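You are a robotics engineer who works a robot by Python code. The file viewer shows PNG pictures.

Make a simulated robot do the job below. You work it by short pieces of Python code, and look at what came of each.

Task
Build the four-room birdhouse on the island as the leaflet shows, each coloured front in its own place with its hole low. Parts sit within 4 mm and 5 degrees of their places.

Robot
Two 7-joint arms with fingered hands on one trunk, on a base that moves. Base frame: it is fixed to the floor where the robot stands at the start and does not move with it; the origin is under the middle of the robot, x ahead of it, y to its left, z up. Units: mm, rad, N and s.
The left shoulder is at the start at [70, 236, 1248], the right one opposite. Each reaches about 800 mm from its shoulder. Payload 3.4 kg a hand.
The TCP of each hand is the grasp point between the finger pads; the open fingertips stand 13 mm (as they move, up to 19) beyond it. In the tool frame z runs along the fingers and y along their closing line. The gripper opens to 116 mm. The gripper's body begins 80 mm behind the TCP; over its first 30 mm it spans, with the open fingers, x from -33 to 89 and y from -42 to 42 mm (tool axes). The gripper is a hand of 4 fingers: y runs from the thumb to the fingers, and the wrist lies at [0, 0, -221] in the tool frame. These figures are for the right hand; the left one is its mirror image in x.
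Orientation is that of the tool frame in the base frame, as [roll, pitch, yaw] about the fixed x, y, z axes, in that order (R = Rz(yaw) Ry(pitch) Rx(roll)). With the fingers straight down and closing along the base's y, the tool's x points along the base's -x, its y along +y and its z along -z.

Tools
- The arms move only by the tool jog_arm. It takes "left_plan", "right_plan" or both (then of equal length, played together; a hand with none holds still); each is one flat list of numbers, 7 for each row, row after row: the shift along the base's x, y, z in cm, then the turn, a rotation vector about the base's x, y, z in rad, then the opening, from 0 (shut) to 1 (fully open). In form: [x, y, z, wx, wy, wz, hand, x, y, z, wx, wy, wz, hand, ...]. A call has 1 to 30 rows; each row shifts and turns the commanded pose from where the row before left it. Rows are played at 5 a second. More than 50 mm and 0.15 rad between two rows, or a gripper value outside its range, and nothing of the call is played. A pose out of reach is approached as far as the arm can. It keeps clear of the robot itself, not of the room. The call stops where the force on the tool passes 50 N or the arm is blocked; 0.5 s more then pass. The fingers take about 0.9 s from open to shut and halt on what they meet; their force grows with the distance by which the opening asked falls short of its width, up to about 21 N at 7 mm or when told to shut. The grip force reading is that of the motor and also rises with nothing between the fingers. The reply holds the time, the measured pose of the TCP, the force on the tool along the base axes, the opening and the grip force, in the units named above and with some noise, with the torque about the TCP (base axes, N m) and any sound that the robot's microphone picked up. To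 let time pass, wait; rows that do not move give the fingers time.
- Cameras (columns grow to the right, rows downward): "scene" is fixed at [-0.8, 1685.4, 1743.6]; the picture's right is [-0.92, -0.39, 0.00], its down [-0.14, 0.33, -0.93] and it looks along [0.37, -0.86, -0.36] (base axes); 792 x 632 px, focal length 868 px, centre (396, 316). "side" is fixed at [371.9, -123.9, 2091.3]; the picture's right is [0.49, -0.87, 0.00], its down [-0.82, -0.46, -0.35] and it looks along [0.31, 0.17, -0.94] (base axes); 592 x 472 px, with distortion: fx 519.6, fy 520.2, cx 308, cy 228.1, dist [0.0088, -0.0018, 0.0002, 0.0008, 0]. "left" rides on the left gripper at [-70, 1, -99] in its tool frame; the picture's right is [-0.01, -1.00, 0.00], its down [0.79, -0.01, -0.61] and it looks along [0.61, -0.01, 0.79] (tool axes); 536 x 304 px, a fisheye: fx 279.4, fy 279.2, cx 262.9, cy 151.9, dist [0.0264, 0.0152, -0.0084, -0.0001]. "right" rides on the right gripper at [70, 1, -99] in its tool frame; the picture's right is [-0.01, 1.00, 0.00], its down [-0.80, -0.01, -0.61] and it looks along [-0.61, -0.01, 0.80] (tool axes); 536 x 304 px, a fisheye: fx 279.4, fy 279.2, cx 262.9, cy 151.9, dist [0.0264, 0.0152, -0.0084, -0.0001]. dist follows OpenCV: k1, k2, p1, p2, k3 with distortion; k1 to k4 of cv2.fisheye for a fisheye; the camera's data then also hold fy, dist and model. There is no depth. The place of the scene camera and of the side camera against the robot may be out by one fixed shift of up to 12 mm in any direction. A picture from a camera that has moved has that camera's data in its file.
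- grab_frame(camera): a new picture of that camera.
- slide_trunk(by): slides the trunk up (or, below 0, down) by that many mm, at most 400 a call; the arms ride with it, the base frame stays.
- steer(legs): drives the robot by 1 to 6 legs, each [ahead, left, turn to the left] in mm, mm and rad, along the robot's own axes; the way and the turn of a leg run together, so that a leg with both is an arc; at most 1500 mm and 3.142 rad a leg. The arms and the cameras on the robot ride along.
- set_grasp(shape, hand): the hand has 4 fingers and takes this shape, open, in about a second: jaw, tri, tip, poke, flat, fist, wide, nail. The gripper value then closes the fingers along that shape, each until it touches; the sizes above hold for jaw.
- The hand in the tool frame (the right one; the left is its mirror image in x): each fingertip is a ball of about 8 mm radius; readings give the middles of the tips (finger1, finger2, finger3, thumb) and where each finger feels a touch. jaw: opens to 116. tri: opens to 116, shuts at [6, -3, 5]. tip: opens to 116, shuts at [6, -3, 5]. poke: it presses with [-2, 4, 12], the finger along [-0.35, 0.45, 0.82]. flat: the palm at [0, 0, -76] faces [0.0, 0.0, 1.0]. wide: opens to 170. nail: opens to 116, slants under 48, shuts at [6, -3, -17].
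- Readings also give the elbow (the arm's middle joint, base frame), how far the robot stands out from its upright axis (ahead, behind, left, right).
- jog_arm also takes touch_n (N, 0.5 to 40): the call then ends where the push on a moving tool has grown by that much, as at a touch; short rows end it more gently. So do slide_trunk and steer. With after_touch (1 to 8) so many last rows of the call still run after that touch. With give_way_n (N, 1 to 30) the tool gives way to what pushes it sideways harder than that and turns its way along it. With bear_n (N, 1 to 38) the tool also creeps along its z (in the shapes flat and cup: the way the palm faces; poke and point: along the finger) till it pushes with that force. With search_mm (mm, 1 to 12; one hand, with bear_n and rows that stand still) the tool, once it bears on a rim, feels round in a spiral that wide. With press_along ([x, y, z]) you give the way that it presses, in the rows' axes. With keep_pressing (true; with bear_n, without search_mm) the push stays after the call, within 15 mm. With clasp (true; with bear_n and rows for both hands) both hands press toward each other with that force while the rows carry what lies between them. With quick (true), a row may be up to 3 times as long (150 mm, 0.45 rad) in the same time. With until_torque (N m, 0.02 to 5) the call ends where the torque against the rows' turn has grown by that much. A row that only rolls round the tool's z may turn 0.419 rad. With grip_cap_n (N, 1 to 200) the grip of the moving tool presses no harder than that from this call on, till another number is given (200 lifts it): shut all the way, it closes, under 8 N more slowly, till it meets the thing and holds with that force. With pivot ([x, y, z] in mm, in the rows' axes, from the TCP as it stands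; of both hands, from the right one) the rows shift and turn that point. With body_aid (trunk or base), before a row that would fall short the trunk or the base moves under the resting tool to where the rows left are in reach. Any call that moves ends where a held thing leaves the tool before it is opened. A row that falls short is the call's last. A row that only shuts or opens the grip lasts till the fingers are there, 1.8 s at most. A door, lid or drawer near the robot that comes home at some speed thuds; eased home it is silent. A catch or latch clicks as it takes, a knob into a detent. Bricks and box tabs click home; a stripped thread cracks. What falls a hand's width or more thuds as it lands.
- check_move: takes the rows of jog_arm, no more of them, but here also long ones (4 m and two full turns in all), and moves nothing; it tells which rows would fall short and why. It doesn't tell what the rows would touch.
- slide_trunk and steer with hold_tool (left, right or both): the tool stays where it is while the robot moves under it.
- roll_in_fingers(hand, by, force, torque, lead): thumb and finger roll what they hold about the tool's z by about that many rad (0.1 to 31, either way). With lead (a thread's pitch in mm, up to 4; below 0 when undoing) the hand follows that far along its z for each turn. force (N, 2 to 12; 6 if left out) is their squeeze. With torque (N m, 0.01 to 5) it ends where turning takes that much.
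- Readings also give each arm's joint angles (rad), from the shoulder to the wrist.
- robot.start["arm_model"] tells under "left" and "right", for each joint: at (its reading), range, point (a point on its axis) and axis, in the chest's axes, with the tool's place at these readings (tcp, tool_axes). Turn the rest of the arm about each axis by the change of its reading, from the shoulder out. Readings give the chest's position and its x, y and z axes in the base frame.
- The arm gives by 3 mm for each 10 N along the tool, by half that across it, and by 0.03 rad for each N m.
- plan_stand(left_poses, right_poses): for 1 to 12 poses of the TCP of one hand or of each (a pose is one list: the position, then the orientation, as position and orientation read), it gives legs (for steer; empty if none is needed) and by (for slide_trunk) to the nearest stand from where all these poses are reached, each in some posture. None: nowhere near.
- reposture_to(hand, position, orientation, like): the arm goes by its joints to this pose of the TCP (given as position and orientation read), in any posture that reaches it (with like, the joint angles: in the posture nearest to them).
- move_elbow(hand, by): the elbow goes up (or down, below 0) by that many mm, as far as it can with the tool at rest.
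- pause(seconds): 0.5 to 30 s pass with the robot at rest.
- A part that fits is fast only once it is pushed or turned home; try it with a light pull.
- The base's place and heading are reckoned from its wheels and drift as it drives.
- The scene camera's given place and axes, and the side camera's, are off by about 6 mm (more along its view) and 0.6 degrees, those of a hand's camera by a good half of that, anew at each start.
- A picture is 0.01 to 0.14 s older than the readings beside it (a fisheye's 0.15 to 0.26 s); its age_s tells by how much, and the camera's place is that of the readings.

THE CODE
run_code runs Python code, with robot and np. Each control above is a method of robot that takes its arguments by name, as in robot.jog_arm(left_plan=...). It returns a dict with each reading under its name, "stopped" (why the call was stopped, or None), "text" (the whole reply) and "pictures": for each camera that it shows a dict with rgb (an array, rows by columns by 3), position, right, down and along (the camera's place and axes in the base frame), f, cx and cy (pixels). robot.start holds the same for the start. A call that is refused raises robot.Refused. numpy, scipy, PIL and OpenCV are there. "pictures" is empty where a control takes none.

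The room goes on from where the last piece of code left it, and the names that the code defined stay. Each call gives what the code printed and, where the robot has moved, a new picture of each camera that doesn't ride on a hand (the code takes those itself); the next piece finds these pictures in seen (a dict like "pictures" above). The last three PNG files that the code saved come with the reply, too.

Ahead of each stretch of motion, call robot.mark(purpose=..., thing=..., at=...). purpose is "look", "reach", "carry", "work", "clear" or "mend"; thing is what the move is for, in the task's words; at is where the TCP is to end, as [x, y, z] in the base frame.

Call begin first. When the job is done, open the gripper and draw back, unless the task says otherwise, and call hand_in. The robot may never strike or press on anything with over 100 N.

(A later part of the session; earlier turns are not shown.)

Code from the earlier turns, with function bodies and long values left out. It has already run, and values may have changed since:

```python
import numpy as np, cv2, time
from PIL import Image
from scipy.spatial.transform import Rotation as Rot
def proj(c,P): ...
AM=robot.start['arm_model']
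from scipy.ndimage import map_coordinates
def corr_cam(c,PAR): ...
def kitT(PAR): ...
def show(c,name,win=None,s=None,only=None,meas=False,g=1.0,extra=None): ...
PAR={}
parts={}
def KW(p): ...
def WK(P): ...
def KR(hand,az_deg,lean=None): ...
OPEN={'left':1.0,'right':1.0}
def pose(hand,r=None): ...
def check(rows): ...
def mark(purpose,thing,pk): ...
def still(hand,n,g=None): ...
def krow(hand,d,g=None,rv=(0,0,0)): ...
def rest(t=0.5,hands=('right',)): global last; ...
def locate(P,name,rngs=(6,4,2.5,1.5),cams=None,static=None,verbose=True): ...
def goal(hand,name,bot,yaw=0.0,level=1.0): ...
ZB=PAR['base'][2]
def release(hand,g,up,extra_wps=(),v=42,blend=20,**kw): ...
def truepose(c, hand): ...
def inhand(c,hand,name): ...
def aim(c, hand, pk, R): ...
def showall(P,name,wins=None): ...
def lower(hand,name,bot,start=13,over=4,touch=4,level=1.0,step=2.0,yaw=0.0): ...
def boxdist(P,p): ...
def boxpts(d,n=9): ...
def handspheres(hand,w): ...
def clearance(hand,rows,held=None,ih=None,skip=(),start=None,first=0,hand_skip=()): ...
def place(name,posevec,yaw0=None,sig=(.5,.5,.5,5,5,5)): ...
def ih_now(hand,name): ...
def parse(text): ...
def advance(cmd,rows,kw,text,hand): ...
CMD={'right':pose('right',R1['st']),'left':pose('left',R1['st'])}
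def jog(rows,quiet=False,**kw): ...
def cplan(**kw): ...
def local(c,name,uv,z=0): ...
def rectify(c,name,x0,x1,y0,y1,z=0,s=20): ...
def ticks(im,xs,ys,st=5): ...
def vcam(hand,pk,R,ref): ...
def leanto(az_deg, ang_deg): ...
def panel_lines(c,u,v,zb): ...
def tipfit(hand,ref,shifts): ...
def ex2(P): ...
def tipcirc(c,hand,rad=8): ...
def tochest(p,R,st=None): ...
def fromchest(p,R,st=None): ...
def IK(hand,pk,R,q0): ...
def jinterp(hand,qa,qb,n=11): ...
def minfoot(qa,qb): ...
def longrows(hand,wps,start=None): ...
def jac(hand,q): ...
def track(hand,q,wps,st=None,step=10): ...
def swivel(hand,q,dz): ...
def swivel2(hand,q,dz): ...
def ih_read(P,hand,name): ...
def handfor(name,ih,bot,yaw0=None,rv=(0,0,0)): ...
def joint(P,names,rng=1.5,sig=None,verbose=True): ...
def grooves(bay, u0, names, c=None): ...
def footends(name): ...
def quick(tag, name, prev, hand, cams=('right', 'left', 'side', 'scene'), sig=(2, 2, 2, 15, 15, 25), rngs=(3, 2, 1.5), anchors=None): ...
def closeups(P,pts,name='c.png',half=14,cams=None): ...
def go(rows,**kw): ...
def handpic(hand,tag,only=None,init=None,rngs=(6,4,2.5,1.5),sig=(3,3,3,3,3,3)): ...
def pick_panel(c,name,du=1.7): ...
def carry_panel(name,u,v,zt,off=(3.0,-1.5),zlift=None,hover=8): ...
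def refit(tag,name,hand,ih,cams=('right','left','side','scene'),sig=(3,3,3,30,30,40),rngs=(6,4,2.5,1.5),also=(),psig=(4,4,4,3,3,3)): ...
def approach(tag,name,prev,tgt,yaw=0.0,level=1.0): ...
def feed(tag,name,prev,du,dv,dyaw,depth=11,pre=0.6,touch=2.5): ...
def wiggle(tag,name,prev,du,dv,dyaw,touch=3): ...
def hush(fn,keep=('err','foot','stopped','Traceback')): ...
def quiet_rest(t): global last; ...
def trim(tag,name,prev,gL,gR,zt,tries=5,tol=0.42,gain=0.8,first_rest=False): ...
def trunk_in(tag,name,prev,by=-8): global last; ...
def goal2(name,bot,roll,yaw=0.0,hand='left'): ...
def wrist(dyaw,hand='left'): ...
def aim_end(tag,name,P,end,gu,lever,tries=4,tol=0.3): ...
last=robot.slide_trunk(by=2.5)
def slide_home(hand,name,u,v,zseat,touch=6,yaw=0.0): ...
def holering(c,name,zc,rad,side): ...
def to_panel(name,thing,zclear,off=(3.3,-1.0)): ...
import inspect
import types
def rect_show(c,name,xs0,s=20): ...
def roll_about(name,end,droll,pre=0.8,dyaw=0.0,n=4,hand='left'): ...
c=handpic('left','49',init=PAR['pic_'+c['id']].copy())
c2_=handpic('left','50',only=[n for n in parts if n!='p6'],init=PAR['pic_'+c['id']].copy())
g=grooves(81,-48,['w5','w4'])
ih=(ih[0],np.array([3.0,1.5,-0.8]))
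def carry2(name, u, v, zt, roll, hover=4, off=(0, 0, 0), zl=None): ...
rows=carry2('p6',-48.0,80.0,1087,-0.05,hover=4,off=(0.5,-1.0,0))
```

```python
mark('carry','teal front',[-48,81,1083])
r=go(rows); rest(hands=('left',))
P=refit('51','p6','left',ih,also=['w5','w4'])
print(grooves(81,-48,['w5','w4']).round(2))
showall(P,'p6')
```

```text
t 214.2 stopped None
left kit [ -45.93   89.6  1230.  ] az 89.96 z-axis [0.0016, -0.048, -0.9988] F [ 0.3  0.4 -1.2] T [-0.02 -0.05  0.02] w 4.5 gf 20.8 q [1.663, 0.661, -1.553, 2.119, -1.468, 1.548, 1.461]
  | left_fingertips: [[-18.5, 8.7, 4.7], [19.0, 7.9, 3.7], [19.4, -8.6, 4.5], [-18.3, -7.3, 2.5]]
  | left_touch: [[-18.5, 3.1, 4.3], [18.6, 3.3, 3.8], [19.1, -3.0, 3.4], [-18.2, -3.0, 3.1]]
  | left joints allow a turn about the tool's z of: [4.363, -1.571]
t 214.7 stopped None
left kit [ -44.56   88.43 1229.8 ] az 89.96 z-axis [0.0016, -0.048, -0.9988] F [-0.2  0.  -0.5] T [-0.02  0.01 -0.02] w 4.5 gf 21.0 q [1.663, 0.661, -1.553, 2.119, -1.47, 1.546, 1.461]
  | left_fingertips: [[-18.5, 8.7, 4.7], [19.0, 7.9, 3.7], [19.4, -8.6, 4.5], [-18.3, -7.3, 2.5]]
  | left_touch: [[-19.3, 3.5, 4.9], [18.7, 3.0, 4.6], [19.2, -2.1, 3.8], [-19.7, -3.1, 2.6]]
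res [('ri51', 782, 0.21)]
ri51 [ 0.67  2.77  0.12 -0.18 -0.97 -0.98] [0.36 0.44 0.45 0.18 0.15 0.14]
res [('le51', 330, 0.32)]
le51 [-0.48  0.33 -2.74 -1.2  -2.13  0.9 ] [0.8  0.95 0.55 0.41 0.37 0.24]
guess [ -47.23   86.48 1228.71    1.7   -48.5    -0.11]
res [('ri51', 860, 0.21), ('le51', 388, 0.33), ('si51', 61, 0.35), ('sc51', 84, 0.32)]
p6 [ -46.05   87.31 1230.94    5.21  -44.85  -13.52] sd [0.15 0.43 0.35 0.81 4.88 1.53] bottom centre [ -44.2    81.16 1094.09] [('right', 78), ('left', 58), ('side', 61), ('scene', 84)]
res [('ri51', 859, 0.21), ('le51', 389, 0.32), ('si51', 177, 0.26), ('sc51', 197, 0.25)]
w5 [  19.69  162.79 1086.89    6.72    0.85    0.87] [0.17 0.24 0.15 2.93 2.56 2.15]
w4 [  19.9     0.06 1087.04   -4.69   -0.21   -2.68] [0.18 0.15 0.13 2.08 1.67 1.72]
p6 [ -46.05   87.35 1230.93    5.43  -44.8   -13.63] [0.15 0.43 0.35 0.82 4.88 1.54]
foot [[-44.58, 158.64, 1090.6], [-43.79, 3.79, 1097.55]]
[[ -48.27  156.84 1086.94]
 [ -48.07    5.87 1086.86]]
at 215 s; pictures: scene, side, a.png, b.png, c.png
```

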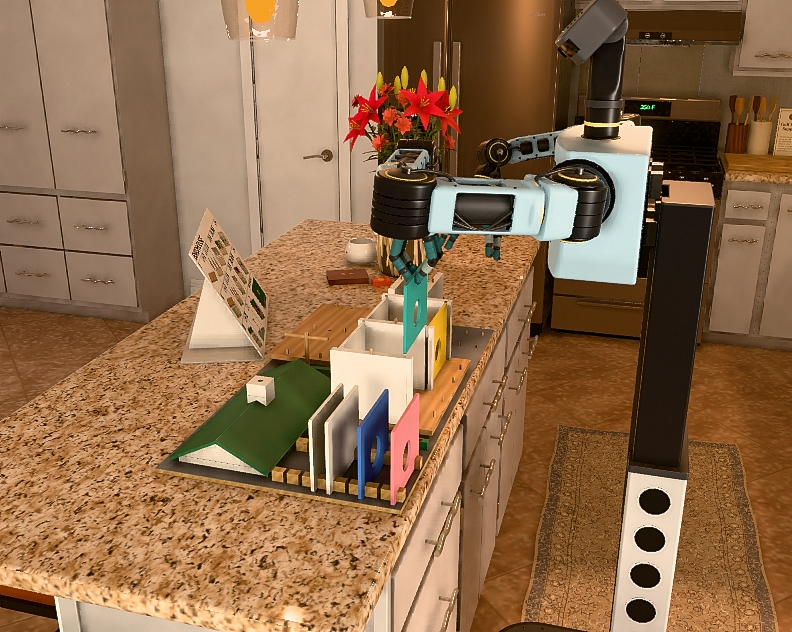

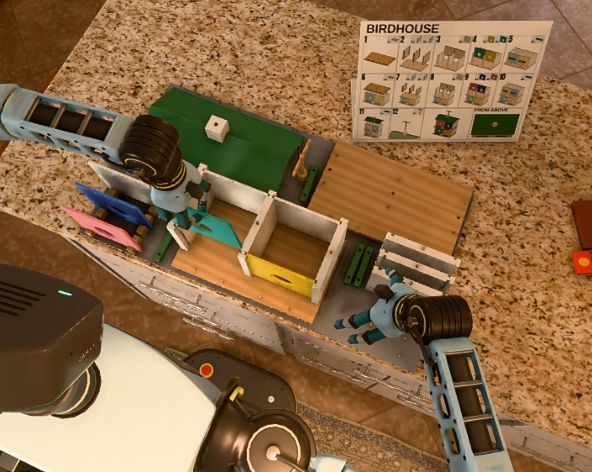

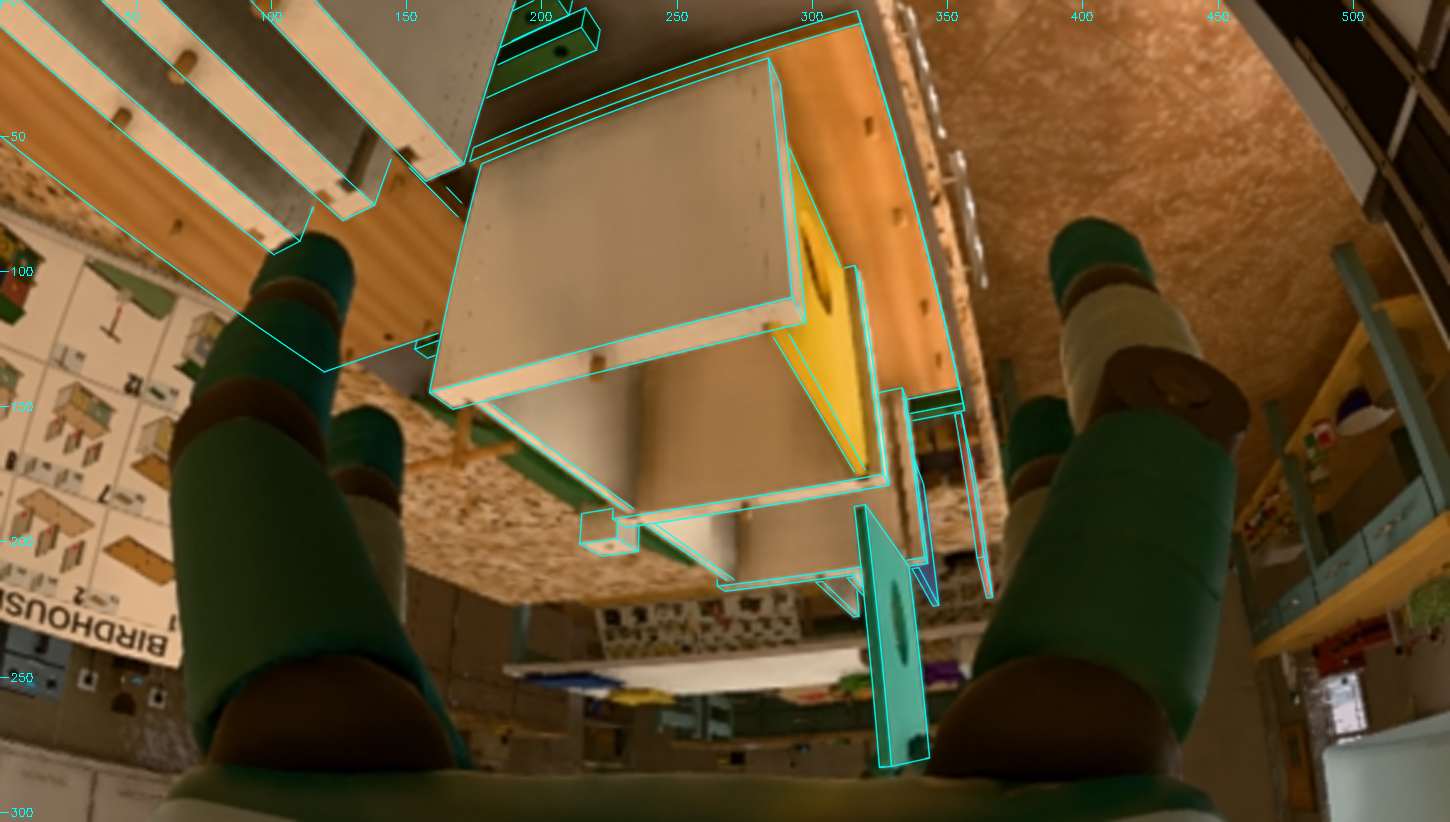

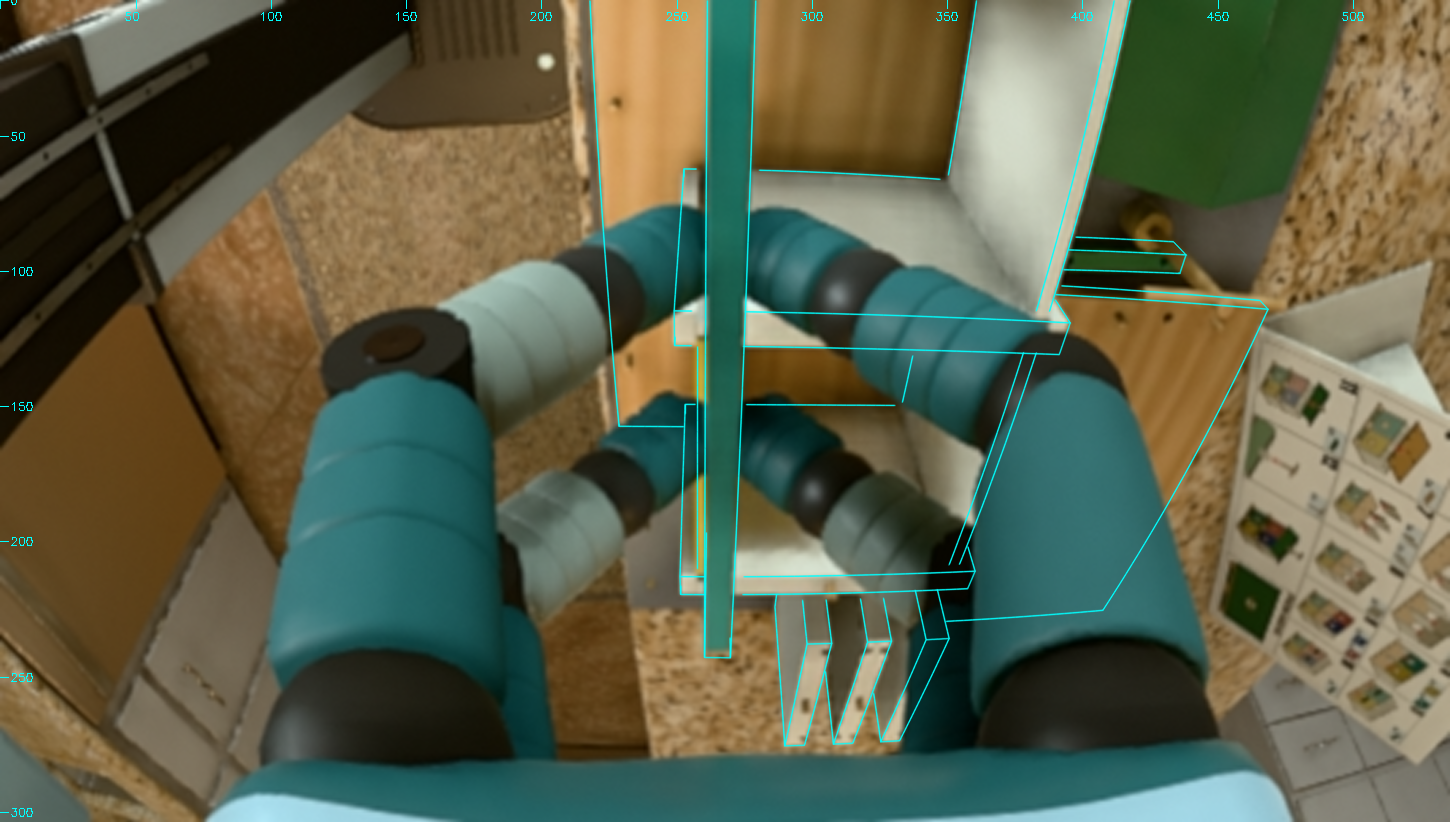

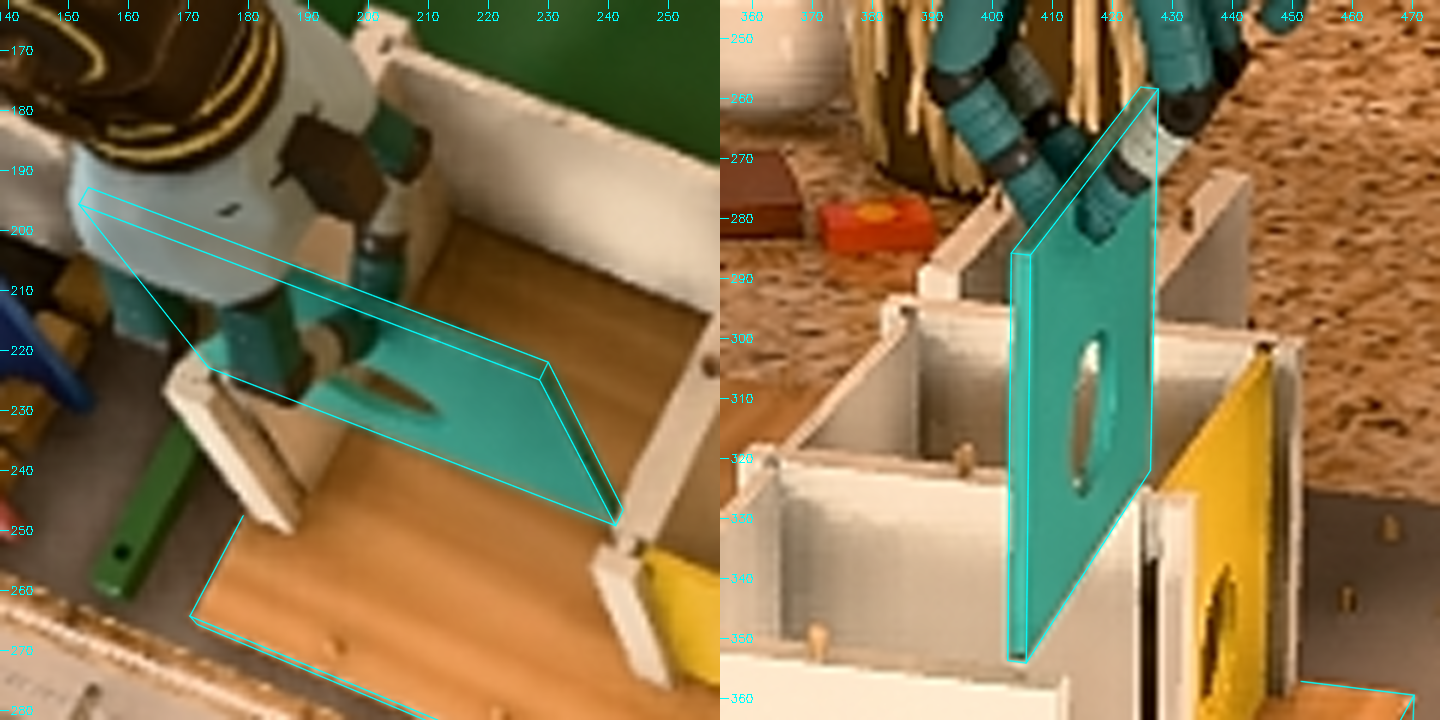

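```python
def delta_rows(name,bot,roll,yaw=0.0,hand='left',first=None,v=2.5):
    # rows (relative) that bring the held panel's foot centre to bot; 'first' = share of the drop done while shifting
    pg,Rg=goal2(name,bot,roll,yaw,hand); p,R=pose(hand); d=pg-p; rv=Rot.from_matrix(Rg@R.T).as_rotvec()
    dz=d[2]; z1=dz if first is None else -first
    n1=max(2,int(np.ceil(np.linalg.norm([d[0],d[1],z1])/v))); rows=[np.r_[np.array([d[0],d[1],z1])/n1/10,rv/n1,OPEN[hand]]]*n1
    if first is not None:
        n2=max(1,int(np.ceil(abs(dz-z1)/2.0))); rows+=[krow(hand,[0,0,(dz-z1)/n2])]*n2
    return np.array(rows)
rows=delta_rows('p6',[-48.2,156.2-77.4,1082.6+3.5],-0.045,yaw=0.0,first=2.0)
print(rows.sum(0))
r=jog({'left':rows},touch_n=2.5,quiet=True); print(r['stopped']); rest(hands=('left',))
P=hush(lambda:quick('52','p6',P,'left'))
joint(P,['w5','w4','p6']); print(footends('p6').round(2).tolist(),grooves(81,-48,['w5','w4']).round(2).tolist())
```

```text
[-0.187 -0.263 -0.799 -0.002  0.013 -0.006  0.   ]
None
t 217.4 stopped None
left kit [ -47.04   87.82 1222.3 ] az 89.90 z-axis [-0.0077, -0.049, -0.9988] F [ 0.3 -0.1 -0.3] T [-0.01  0.    0.01] w 4.5 gf 20.3 q [1.648, 0.658, -1.562, 2.121, -1.478, 1.536, 1.464]
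  | left_fingertips: [[-18.5, 8.7, 4.7], [19.0, 7.9, 3.7], [19.4, -8.6, 4.5], [-18.9, -8.3, 2.9]]
  | left_touch: [[-19.3, 2.8, 4.7], [19.3, 3.7, 4.0], [19.3, -3.0, 3.6], [-18.6, -3.4, 2.4]]
predicted foot [[-48.26, 157.88, 1083.04], [-47.62, 3.05, 1090.14]]
foot [[-48.22, 156.92, 1083.2], [-47.56, 2.1, 1090.65]]
res [('ri52', 871, 0.23), ('le52', 391, 0.31), ('si52', 176, 0.24), ('sc52', 195, 0.18)]
w5 [  19.69  162.82 1086.9     6.81    0.61    0.55] [0.16 0.24 0.15 2.96 2.59 2.15]
w4 [  19.88    0.1  1087.07   -1.71   -2.15    0.55] [0.17 0.15 0.13 2.24 1.69 1.77]
p6 [ -48.41   86.1  1223.76    4.31  -48.33   -3.71] [0.14 0.41 0.35 1.   4.69 1.54]
[[-48.23, 156.89, 1083.18], [-47.58, 2.07, 1090.67]] [[-48.27, 156.86, 1086.93], [-48.11, 5.72, 1087.09]]
at 217 s; pictures: scene, side
```

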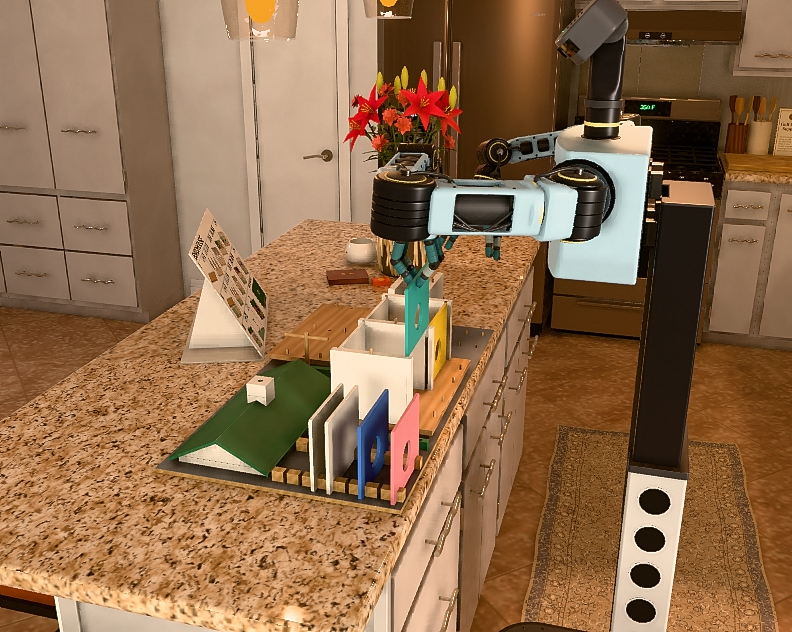

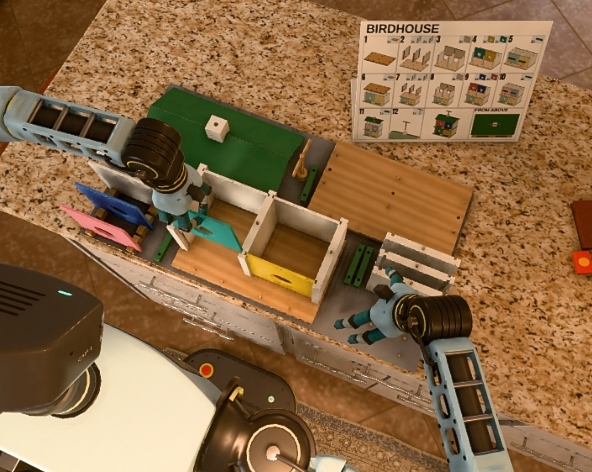

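```python
rows=delta_rows('p6',[-48.2,81.5,1081.5],-0.03,yaw=-0.0005,first=1.8)
print(rows.sum(0))
r=jog({'left':rows},touch_n=2.5,quiet=True); print(r['stopped']); rest(hands=('left',))
P=hush(lambda:quick('53','p6',P,'left'))
```

```text
[ 0.027 -0.044 -0.53   0.018  0.006 -0.005  0.   ]
None
t 219.1 stopped None
left kit [ -47.03   86.21 1217.2 ] az 89.50 z-axis [-0.0149, -0.0319, -0.9994] F [ 0.3 -0.1 -0.7] T [-0.02 -0.02  0.01] w 4.5 gf 21.0 q [1.642, 0.642, -1.576, 2.108, -1.487, 1.543, 1.461]
  | left_fingertips: [[-18.5, 8.7, 4.7], [19.0, 7.9, 3.7], [19.4, -8.6, 4.5], [-18.9, -8.3, 2.9]]
  | left_touch: [[-18.5, 2.7, 3.8], [19.3, 3.0, 3.6], [19.3, -2.9, 4.2], [-18.8, -3.4, 3.4]]
predicted foot [[-48.66, 157.64, 1079.28], [-49.09, 2.72, 1084.14]]
foot [[-48.53, 158.95, 1079.15], [-48.92, 4.02, 1083.68]]
at 219 s; pictures: scene, side
```

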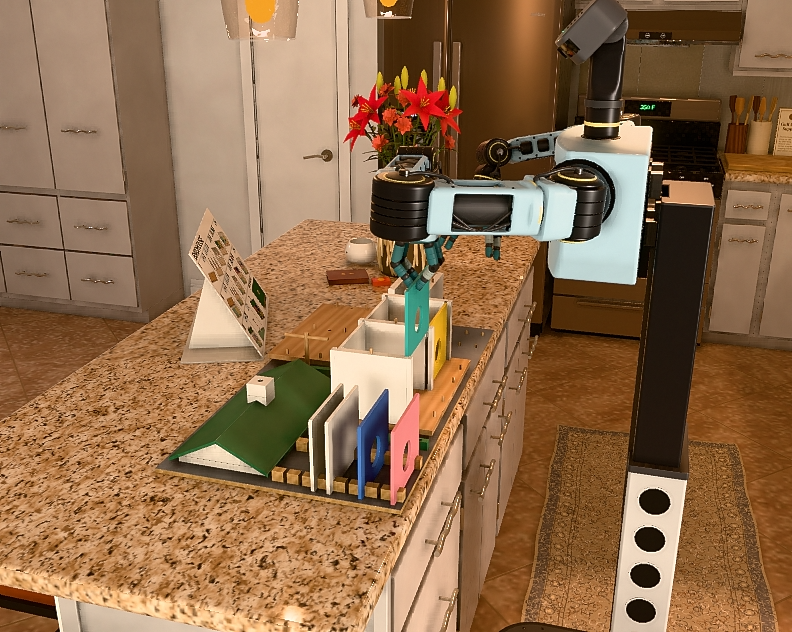

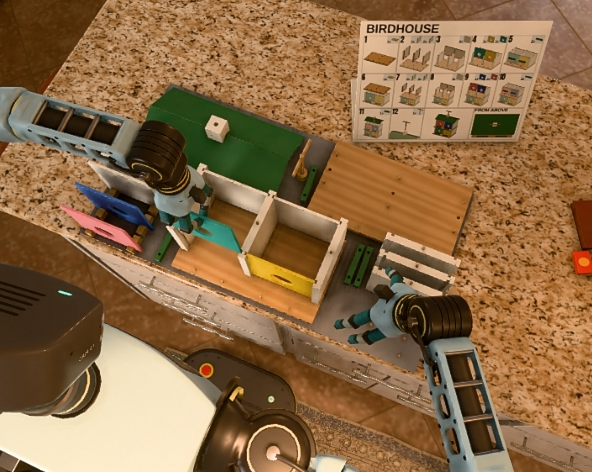

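```python
h=hush(lambda:slide_home('left','p6',-48.2,81.5,ZB,touch=5),keep=('foot','left kit','stopped in')); rest(hands=('left',))
P=hush(lambda:quick('54','p6',P,'left'))
```

```text
t 226.0 stopped stopped in row 17 (left hand): the force on the tool changed by as much as was asked; the commanded pose now lies on the row's line, as far along as the tool got
left kit [ -47.32   82.01 1083.1 ] az 89.50 z-axis [-0.0116, -0.0009, -0.9999] F [0.2 0.4 1.1] T [ 0.03 -0.01  0.01] w 4.5 gf 20.8 q [1.435, 0.56, -1.803, 2.007, -1.796, 1.346, 1.478]
  | stopped in row 17 (left hand): the force on the tool changed by as much as was asked; the commanded pose now lies on the row's line, as far along as the tool got
foot above seat 0.4
t 226.5 stopped None
left kit [ -47.52   82.04 1083.1 ] az 89.50 z-axis [-0.0116, -0.0009, -0.9999] F [-0.2  0.9  1.7] T [ 0.01 -0.05 -0.01] w 4.5 gf 20.9 q [1.435, 0.56, -1.803, 2.007, -1.798, 1.346, 1.478]
  | left_fingertips: [[-18.8, 8.1, 3.2], [18.3, 7.8, 2.7], [19.4, -8.6, 4.5], [-19.3, -8.1, 4.8]]
  | left_touch: [[-19.1, 3.7, 3.1], [19.3, 3.1, 3.7], [19.0, -2.8, 4.1], [-19.1, -2.8, 4.1]]
predicted foot [[-48.58, 159.02, 947.37], [-48.96, 4.02, 947.09]]
foot [[-48.88, 158.65, 948.26], [-49.26, 3.65, 948.41]]
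at 226 s; pictures: scene, side
```

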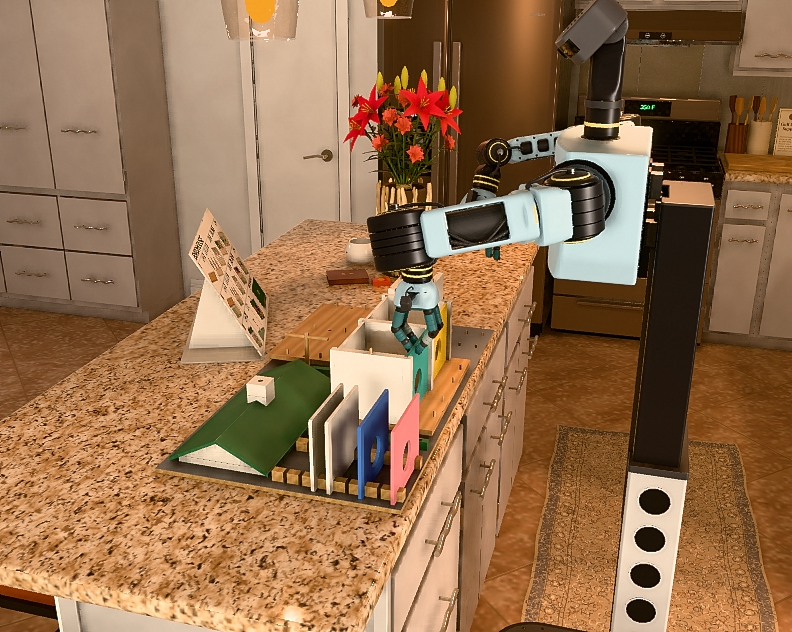

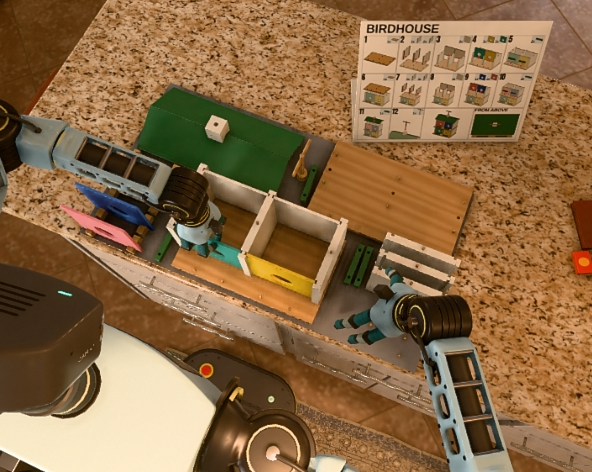

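```python
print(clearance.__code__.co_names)
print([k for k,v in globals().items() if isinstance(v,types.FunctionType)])
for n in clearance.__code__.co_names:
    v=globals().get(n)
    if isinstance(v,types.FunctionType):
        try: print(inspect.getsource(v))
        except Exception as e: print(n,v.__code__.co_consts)
print(robot.start['text'][:3000])
```

```text
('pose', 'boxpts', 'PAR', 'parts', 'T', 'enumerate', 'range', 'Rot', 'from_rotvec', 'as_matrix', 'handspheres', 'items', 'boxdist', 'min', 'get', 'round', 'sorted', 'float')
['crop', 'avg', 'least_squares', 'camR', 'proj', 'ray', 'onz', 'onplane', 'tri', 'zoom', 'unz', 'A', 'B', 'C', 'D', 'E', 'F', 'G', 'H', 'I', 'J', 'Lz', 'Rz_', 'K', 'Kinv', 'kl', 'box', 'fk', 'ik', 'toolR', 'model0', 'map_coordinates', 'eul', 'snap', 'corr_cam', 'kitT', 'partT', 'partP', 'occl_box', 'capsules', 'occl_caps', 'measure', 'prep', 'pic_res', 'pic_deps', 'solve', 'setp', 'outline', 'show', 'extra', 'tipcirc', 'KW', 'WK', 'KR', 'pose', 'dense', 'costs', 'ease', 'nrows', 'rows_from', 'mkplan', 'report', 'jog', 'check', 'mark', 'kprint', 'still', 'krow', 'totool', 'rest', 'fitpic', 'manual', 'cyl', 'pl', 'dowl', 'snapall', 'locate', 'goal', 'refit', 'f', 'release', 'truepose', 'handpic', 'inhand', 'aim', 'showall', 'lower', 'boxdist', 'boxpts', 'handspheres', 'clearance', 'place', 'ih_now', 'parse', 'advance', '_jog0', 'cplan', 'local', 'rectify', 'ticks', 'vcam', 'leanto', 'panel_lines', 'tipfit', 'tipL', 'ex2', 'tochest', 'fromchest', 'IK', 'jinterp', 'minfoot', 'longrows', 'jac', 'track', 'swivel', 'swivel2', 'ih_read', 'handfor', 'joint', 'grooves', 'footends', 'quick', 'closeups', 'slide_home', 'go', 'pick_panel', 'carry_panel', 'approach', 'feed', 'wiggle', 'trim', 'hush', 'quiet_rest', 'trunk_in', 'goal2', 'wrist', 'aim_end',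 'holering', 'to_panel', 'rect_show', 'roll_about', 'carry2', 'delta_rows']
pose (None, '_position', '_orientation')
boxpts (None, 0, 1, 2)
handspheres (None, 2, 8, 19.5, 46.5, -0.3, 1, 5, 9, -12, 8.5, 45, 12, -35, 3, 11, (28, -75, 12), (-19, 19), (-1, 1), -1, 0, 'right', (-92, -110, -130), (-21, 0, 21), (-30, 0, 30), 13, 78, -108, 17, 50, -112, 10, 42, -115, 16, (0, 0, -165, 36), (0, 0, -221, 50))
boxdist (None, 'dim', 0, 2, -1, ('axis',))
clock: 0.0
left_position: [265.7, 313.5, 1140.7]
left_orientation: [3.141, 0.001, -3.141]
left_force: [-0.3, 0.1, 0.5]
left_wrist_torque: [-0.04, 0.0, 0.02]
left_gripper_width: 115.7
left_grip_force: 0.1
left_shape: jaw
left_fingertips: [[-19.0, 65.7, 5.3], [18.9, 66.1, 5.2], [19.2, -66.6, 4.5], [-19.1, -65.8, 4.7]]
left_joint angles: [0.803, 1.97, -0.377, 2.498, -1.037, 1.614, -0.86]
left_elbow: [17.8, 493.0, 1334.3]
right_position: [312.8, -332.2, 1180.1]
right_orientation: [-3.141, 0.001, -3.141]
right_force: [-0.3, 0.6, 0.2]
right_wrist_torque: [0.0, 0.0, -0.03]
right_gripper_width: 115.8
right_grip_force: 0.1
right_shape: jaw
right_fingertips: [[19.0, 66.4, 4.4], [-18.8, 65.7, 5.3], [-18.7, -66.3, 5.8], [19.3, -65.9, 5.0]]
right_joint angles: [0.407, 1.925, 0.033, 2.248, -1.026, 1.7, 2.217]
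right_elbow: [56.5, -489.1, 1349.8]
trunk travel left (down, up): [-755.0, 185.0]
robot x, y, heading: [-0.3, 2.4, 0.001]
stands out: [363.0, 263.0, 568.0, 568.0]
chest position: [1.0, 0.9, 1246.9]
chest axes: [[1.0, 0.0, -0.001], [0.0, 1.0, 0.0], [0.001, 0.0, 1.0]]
at 226 s; pictures: none, as the robot has not moved
```

```python
def handview(c,hand,axis,off,rng1,rng2,s=5,tp=None):
    cc=corr_cam(c,PAR); p,R=tp or pose(hand,c['st'])
    a=np.arange(rng1[0],rng1[1],1/s); z=np.arange(rng2[0],rng2[1],1/s); Aa,Z=np.meshgrid(a,z)
    L=np.stack([Aa*0+off,Aa,Z],-1) if axis=='y' else np.stack([Aa,Aa*0+off,Z],-1)
    uv=proj(cc,L.reshape(-1,3)@R.T+p); im=np.stack([map_coordinates(c['rgb'][...,k].astype(float),[uv[:,1],uv[:,0]],order=3,mode='nearest') for k in range(3)],-1).reshape(len(z),len(a),3)
    im=np.clip(im,0,255).astype(np.uint8).copy()
    for x in range(int(np.ceil(a[0]/20)*20),int(a[-1])+1,20):
        i=int((x-a[0])*s); im[::6,i]=(255,255,0); cv2.putText(im,str(x),(i-12,14),0,0.45,(255,255,0),1)
    for x in range(int(np.ceil(z[0]/20)*20),int(z[-1])+1,20):
        i=int((x-z[0])*s); im[i,::6]=(255,255,0); cv2.putText(im,str(x),(2,i+4),0,0.45,(255,255,0),1)
    return im
tp=truepose(P['left'],'left')
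ims=[handview(P['scene'],'left','y',-19,(-80,80),(-270,30),4,tp),handview(P['right'],'left','y',19,(-80,80),(-270,30),4,tp)]
Image.fromarray(np.hstack(ims)).save('a.png')
import dis
print(handspheres('left',14/116).round(1)[:40] if True else '')
```

```text
[[-19.   -8.1   5.    8. ]
 [-19.  -10.8   0.8   8.1]
 [-19.  -13.5  -3.5   8.2]
 [-19.  -16.3  -7.8   8.4]
 [-19.  -19.  -12.    8.5]
 [-19.  -19.  -12.    8.5]
 [-19.  -24.8 -17.6   9.1]
 [-19.  -30.5 -23.1   9.8]
 [-19.  -36.3 -28.7  10.4]
 [-19.  -42.  -34.3  11. ]
 [-19.  -42.  -34.3  11. ]
 [-19.  -38.5 -44.4  11.2]
 [-19.  -35.  -54.6  11.5]
 [-19.  -31.5 -64.8  11.8]
 [-19.  -28.  -75.   12. ]
 [-19.    8.1   5.    8. ]
 [-19.   10.8   0.8   8.1]
 [-19.   13.5  -3.5   8.2]
 [-19.   16.3  -7.8   8.4]
 [-19.   19.  -12.    8.5]
 [-19.   19.  -12.    8.5]
 [-19.   24.8 -17.6   9.1]
 [-19.   30.5 -23.1   9.8]
 [-19.   36.3 -28.7  10.4]
 [-19.   42.  -34.3  11. ]
 [-19.   42.  -34.3  11. ]
 [-19.   38.5 -44.4  11.2]
 [-19.   35.  -54.6  11.5]
 [-19.   31.5 -64.8  11.8]
 [-19.   28.  -75.   12. ]
 [ 19.   -8.1   5.    8. ]
 [ 19.  -10.8   0.8   8.1]
 [ 19.  -13.5  -3.5   8.2]
 [ 19.  -16.3  -7.8   8.4]
 [ 19.  -19.  -12.    8.5]
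 [ 19.  -19.  -12.    8.5]
 [ 19.  -24.8 -17.6   9.1]
 [ 19.  -30.5 -23.1   9.8]
 [ 19.  -36.3 -28.7  10.4]
 [ 19.  -42.  -34.3  11. ]]
at 226 s; pictures: a.png
```

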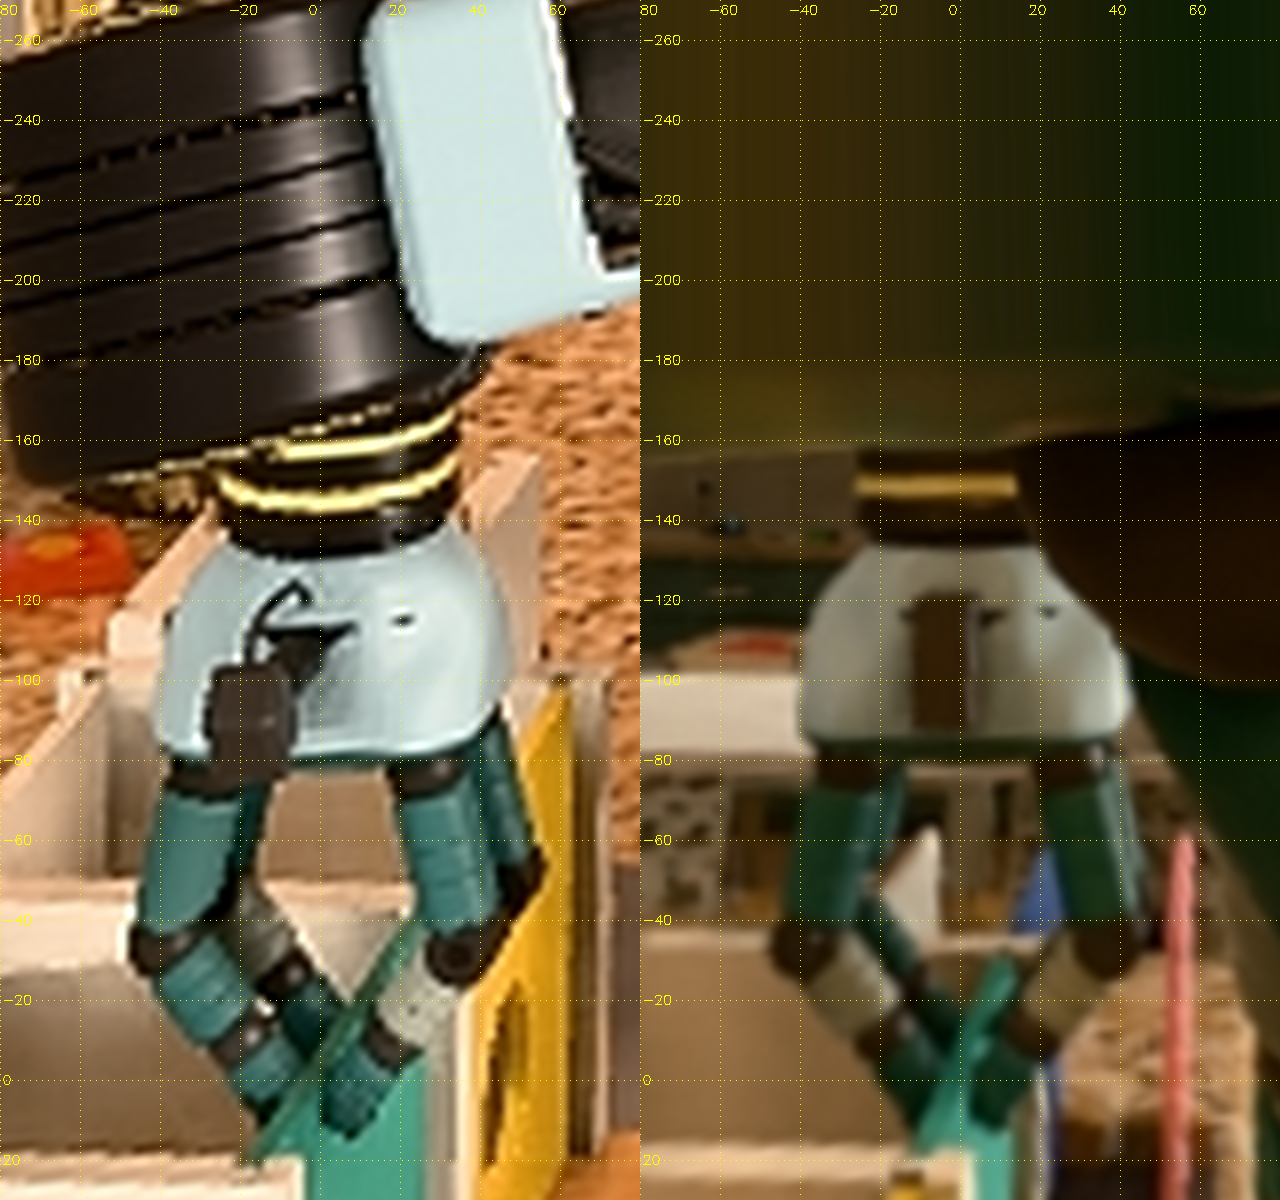

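```python
place('p6',[-48.3,81.4,ZB+137.3,0,0,0],np.pi/2)
def tcp_for(pinch,R,tool):
    return WK(KW(pinch)-R@np.array(tool,float))
Rp=KR('left',180,leanto(90,9))
print((kitT(PAR)[0].T@Rp).round(3))
a=PAR[parts['c1']['pose']]
tg=tcp_for([-79,a[1],939.3],Rp,[19,0,4.5]); print(tg)
Rq=KR('left',90,leanto(0,14)); tq=tcp_for([-93.5,82+24,ZB+11.5],Rq,[19,0,4.5]); print(tq,(kitT(PAR)[0].T@Rq).round(3))
p0=WK(CMD['left'][0])
wps=[([p0[0],p0[1],1115],KR('left',90)),([-105,170,1125],KR('left',150,leanto(90,9))),([tg[0]-2,tg[1]-5,1080],Rp),([tg[0],tg[1]-2,968],Rp),(tg,Rp)]
q,w=track('left',last['left_joint angles'],wps); print(q.round(2),w)
q2,w=track('left',q,[(tg+[0,0,40],Rp),([-140,170,985],KR('left',135,leanto(45,12))),(tq+[0,0,20],Rq),(tq,Rq)]); print(q2.round(2),w)
print(AM['left']['range'])
rows=cplan(blend=[18,40,30],left=[(KW(wps[0][0]),None),(KW(wps[1][0]),wps[1][1],26/116),(KW(wps[2][0]),Rp),(KW(wps[3][0]),None)])
print(len(rows['left']),clearance('left',rows['left'],first=2)); print(check(rows))
```

```text
[[ 1.    -0.     0.   ]
 [-0.    -0.988  0.156]
 [-0.    -0.156 -0.988]]
[-98.    211.096 943.745]
[-94.589 125.    962.699] [[-0.    -0.97   0.242]
 [-1.     0.     0.   ]
 [-0.    -0.242 -0.97 ]]
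[ 1.    0.84 -1.83  2.   -2.29  1.31  2.95] 0.0
[ 1.24  0.61 -2.14  2.12 -2.53  1.18  1.86] 0.0
[[-1.15192, 2.96706], [-0.40143, 2.56563], [-2.56563, 2.56563], [0.03491, 2.51327], [-2.86234, 2.86234], [-2.00713, 2.00713], [-3.00197, 3.00197]]
17 [('hand-w5', 3.4, 16), ('hand-p7', 6.8, 14), ('hand-base', 11.1, 16), ('hand-p6', 12.6, 16), ('hand-c1', 13.6, 16), ('hand-p5', 24.7, 16)]
every row is in reach
left fingertips at the last pose, as now bent (base frame): [[503.0, 325.0, 963.0], [540.0, 329.0, 963.0], [539.0, 345.0, 965.0], [501.0, 341.0, 965.0]]
at 226 s; pictures: scene, side
```

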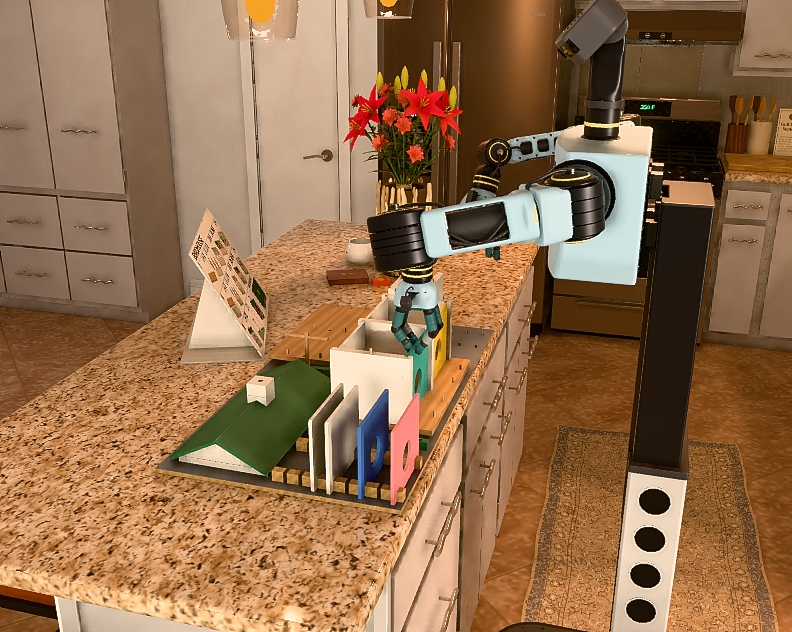

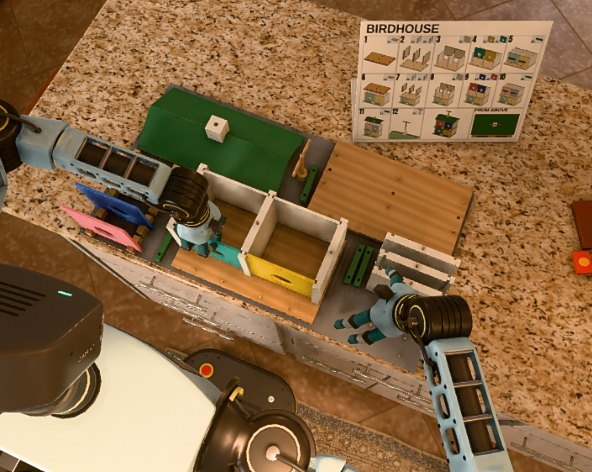

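```python
D=157
wps=[([p0[0],p0[1],1120],KR('left',90)),([tg[0]-2,tg[1]-2,968+D],Rp),(tg+[0,0,D],Rp)]
q,w=track('left',last['left_joint angles'],wps); print(q.round(2),w)
q2,w=track('left',q,[(tg+[0,0,40+D],Rp),([-140,170,985+D],KR('left',135,leanto(45,12))),(tq+[0,0,20+D],Rq),(tq+[0,0,D],Rq)]); print(q2.round(2),w)
rows=cplan(blend=[18],left=[(KW(wps[0][0]),None),(KW(wps[1][0]),Rp,26/116)])
print(len(rows['left']),clearance('left',rows['left'],first=2)); print(check(rows).split('\n')[0])
OP0=OPEN['left']; 
dn=np.array([np.r_[0,0,-D/100,0,0,0,26/116]]*10+[np.r_[(KW(tg)-KW([tg[0]-2,tg[1]-2,968]))/10,0,0,0,26/116]])
print(clearance('left',dn[:10],start=(KW(wps[1][0]),Rp)),clearance('left',dn,start=(KW(wps[1][0]),Rp)))
dr=np.array([np.r_[0,0,-D/100,0,0,0,1]]*10); print(clearance('right',dr))
# right arm to far perch c2, trunk lowered by D
a2=PAR[parts['c2']['pose']]
R2=KR('right',-90+np.degrees(a2[3]/1e3),leanto(90,27)); t2=tcp_for([a2[0],a2[1],939],R2,[19,0,4.5]); print(t2,(kitT(PAR)[0].T@R2).round(3))
pr=WK(pose('right')[0])
for DD in (140,157,175,200):
    q,w=track('right',last['right_joint angles'],[([pr[0],pr[1],1120+DD],KR('right',-90,leanto(90,27))),([200,-120,1120+DD],R2),(t2+[0,-10,60+DD],R2),(t2+[0,0,DD],R2)]); print(DD,q.round(2),w)
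```

```text
[ 1.43  0.99 -1.81  2.36 -1.91  1.53  2.99] 0.0
[ 1.94  0.59 -2.24  2.47 -1.99  1.13  1.94] 10.7
14 [('hand-p6', 22.6, 2), ('hand-w5', 23.6, 5)]
every row is in reach
[('hand-w5', 4.8, 9), ('hand-p7', 4.9, 6), ('hand-base', 11.2, 9), ('hand-c1', 13.7, 9), ('hand-p6', 14.9, 9)] [('hand-base', -2.1, 10), ('hand-w5', 3.6, 10), ('hand-p7', 4.9, 6), ('hand-c1', 5.7, 10), ('hand-p6', 12.8, 10), ('hand-p5', 24.6, 10)]
[('hand-w2', 13.9, 7)]
[208.88  -22.843 951.627] [[ 0.044 -0.999  0.   ]
 [-0.89  -0.04   0.454]
 [-0.454 -0.02  -0.891]]
140 [ 1.35  0.08 -1.59  0.47 -1.18  1.2   0.22] 0.0
157 [ 1.37  0.12 -1.58  0.55 -1.19  1.21  0.27] 0.0
175 [ 1.4   0.15 -1.57  0.61 -1.2   1.23  0.31] 0.0
200 [ 1.44  0.18 -1.56  0.67 -1.21  1.26  0.35] 0.0
at 226 s; pictures: scene, side
```

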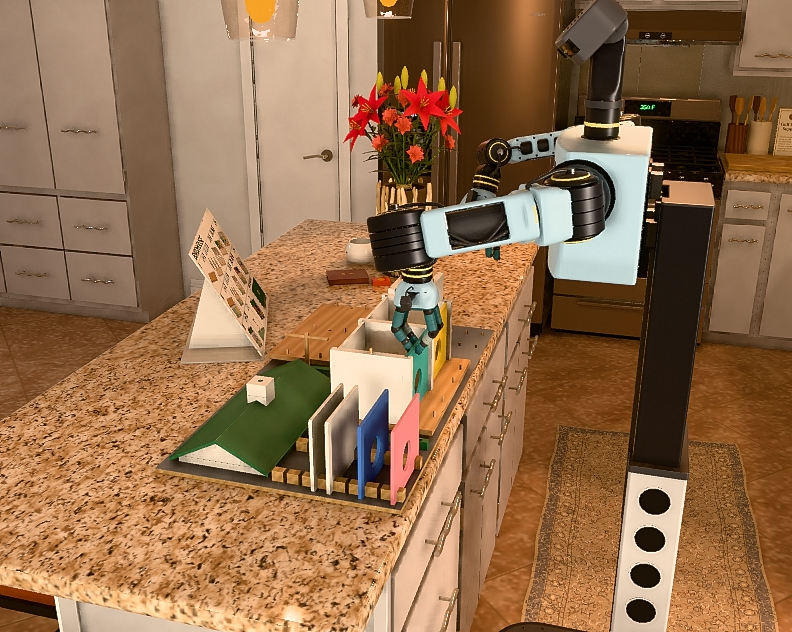

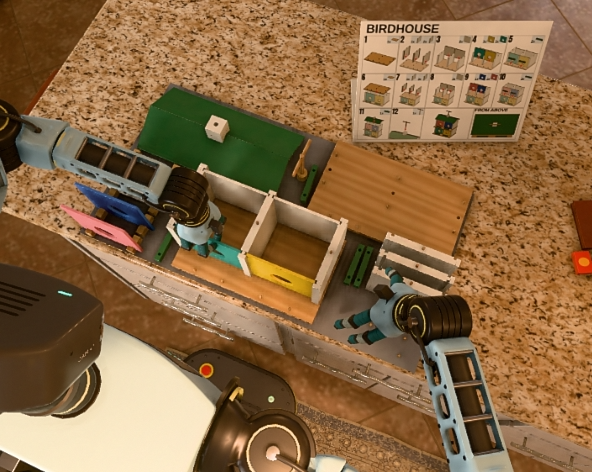

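```python
Rp=KR('left',180,leanto(90,7)); tg=tcp_for([-80,a[1]+0.5,939.3],Rp,[19,0,4.5]); print(tg)
mark('clear','teal front',[-48,82,1115])
r=jog({'left':still('left',1,16/116)},quiet=True)
p0=WK(CMD['left'][0])
wps=[([p0[0],p0[1],1118],KR('left',90)),([-106,175,1120],KR('left',155,leanto(90,7))),([tg[0]-1,tg[1]-6,1075],Rp),([tg[0]+0.5,tg[1]-2,966],Rp)]
rows=cplan(blend=[18,40,30],left=[(KW(wps[0][0]),None),(KW(wps[1][0]),wps[1][1],21/116),(KW(wps[2][0]),Rp),(KW(wps[3][0]),None)])
cl=clearance('left',rows['left'],first=2); print(len(rows['left']),cl)
assert min(x[1] for x in cl)>3
mark('reach','green perch',tg)
r=go(rows,touch_n=6) if False else go(rows); rest(hands=('left',))
c=handpic('left','55',init=PAR['pic_'+c['id']].copy())
show(c,'a.png')
```

```text
[-99.    211.752 943.766]
17 [('hand-w5', 4.1, 16), ('hand-p7', 6.1, 16), ('hand-c1', 10.8, 16), ('hand-base', 12.3, 16), ('hand-p6', 14.1, 16)]
t 231.9 stopped None
left kit [-100.54  212.28  966.8 ] az -179.80 z-axis [-0.0034, 0.1253, -0.9921] F [ 0.  -0.8 -0.1] T [-0.01 -0.01  0.02] w 21.5 gf 0.0 q [1.173, 0.864, -1.974, 2.08, -2.213, 1.253, 2.998]
  | left_fingertips: [[-18.6, 18.3, 4.7], [18.7, 17.9, 5.7], [18.9, -18.3, 4.8], [-19.2, -18.7, 5.3]]
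  | left joints allow a turn about the tool's z of: [6.283, 0.0]
t 232.4 stopped None
left kit [-100.64  212.29  966.9 ] az -179.80 z-axis [-0.0034, 0.1253, -0.9921] F [-0.1  0.1  0.4] T [-0.02 -0.01  0.02] w 21.5 gf 0.0 q [1.173, 0.864, -1.974, 2.08, -2.213, 1.253, 2.998]
  | left_fingertips: [[-18.6, 18.3, 4.7], [18.7, 17.9, 5.7], [18.9, -18.3, 4.8], [-19.2, -18.7, 5.3]]
res [('le55', 65, 0.28)]
le55 [ 1.69  0.52 -2.    0.77 -2.79 -1.22] [2.78 1.96 1.71 0.38 0.5  0.53]
true [-103.79  213.18  966.18] az -179.68 [-0.005  0.124 -0.992] offset [-3.15  0.89 -0.72]
at 232 s; pictures: scene, side, a.png
```

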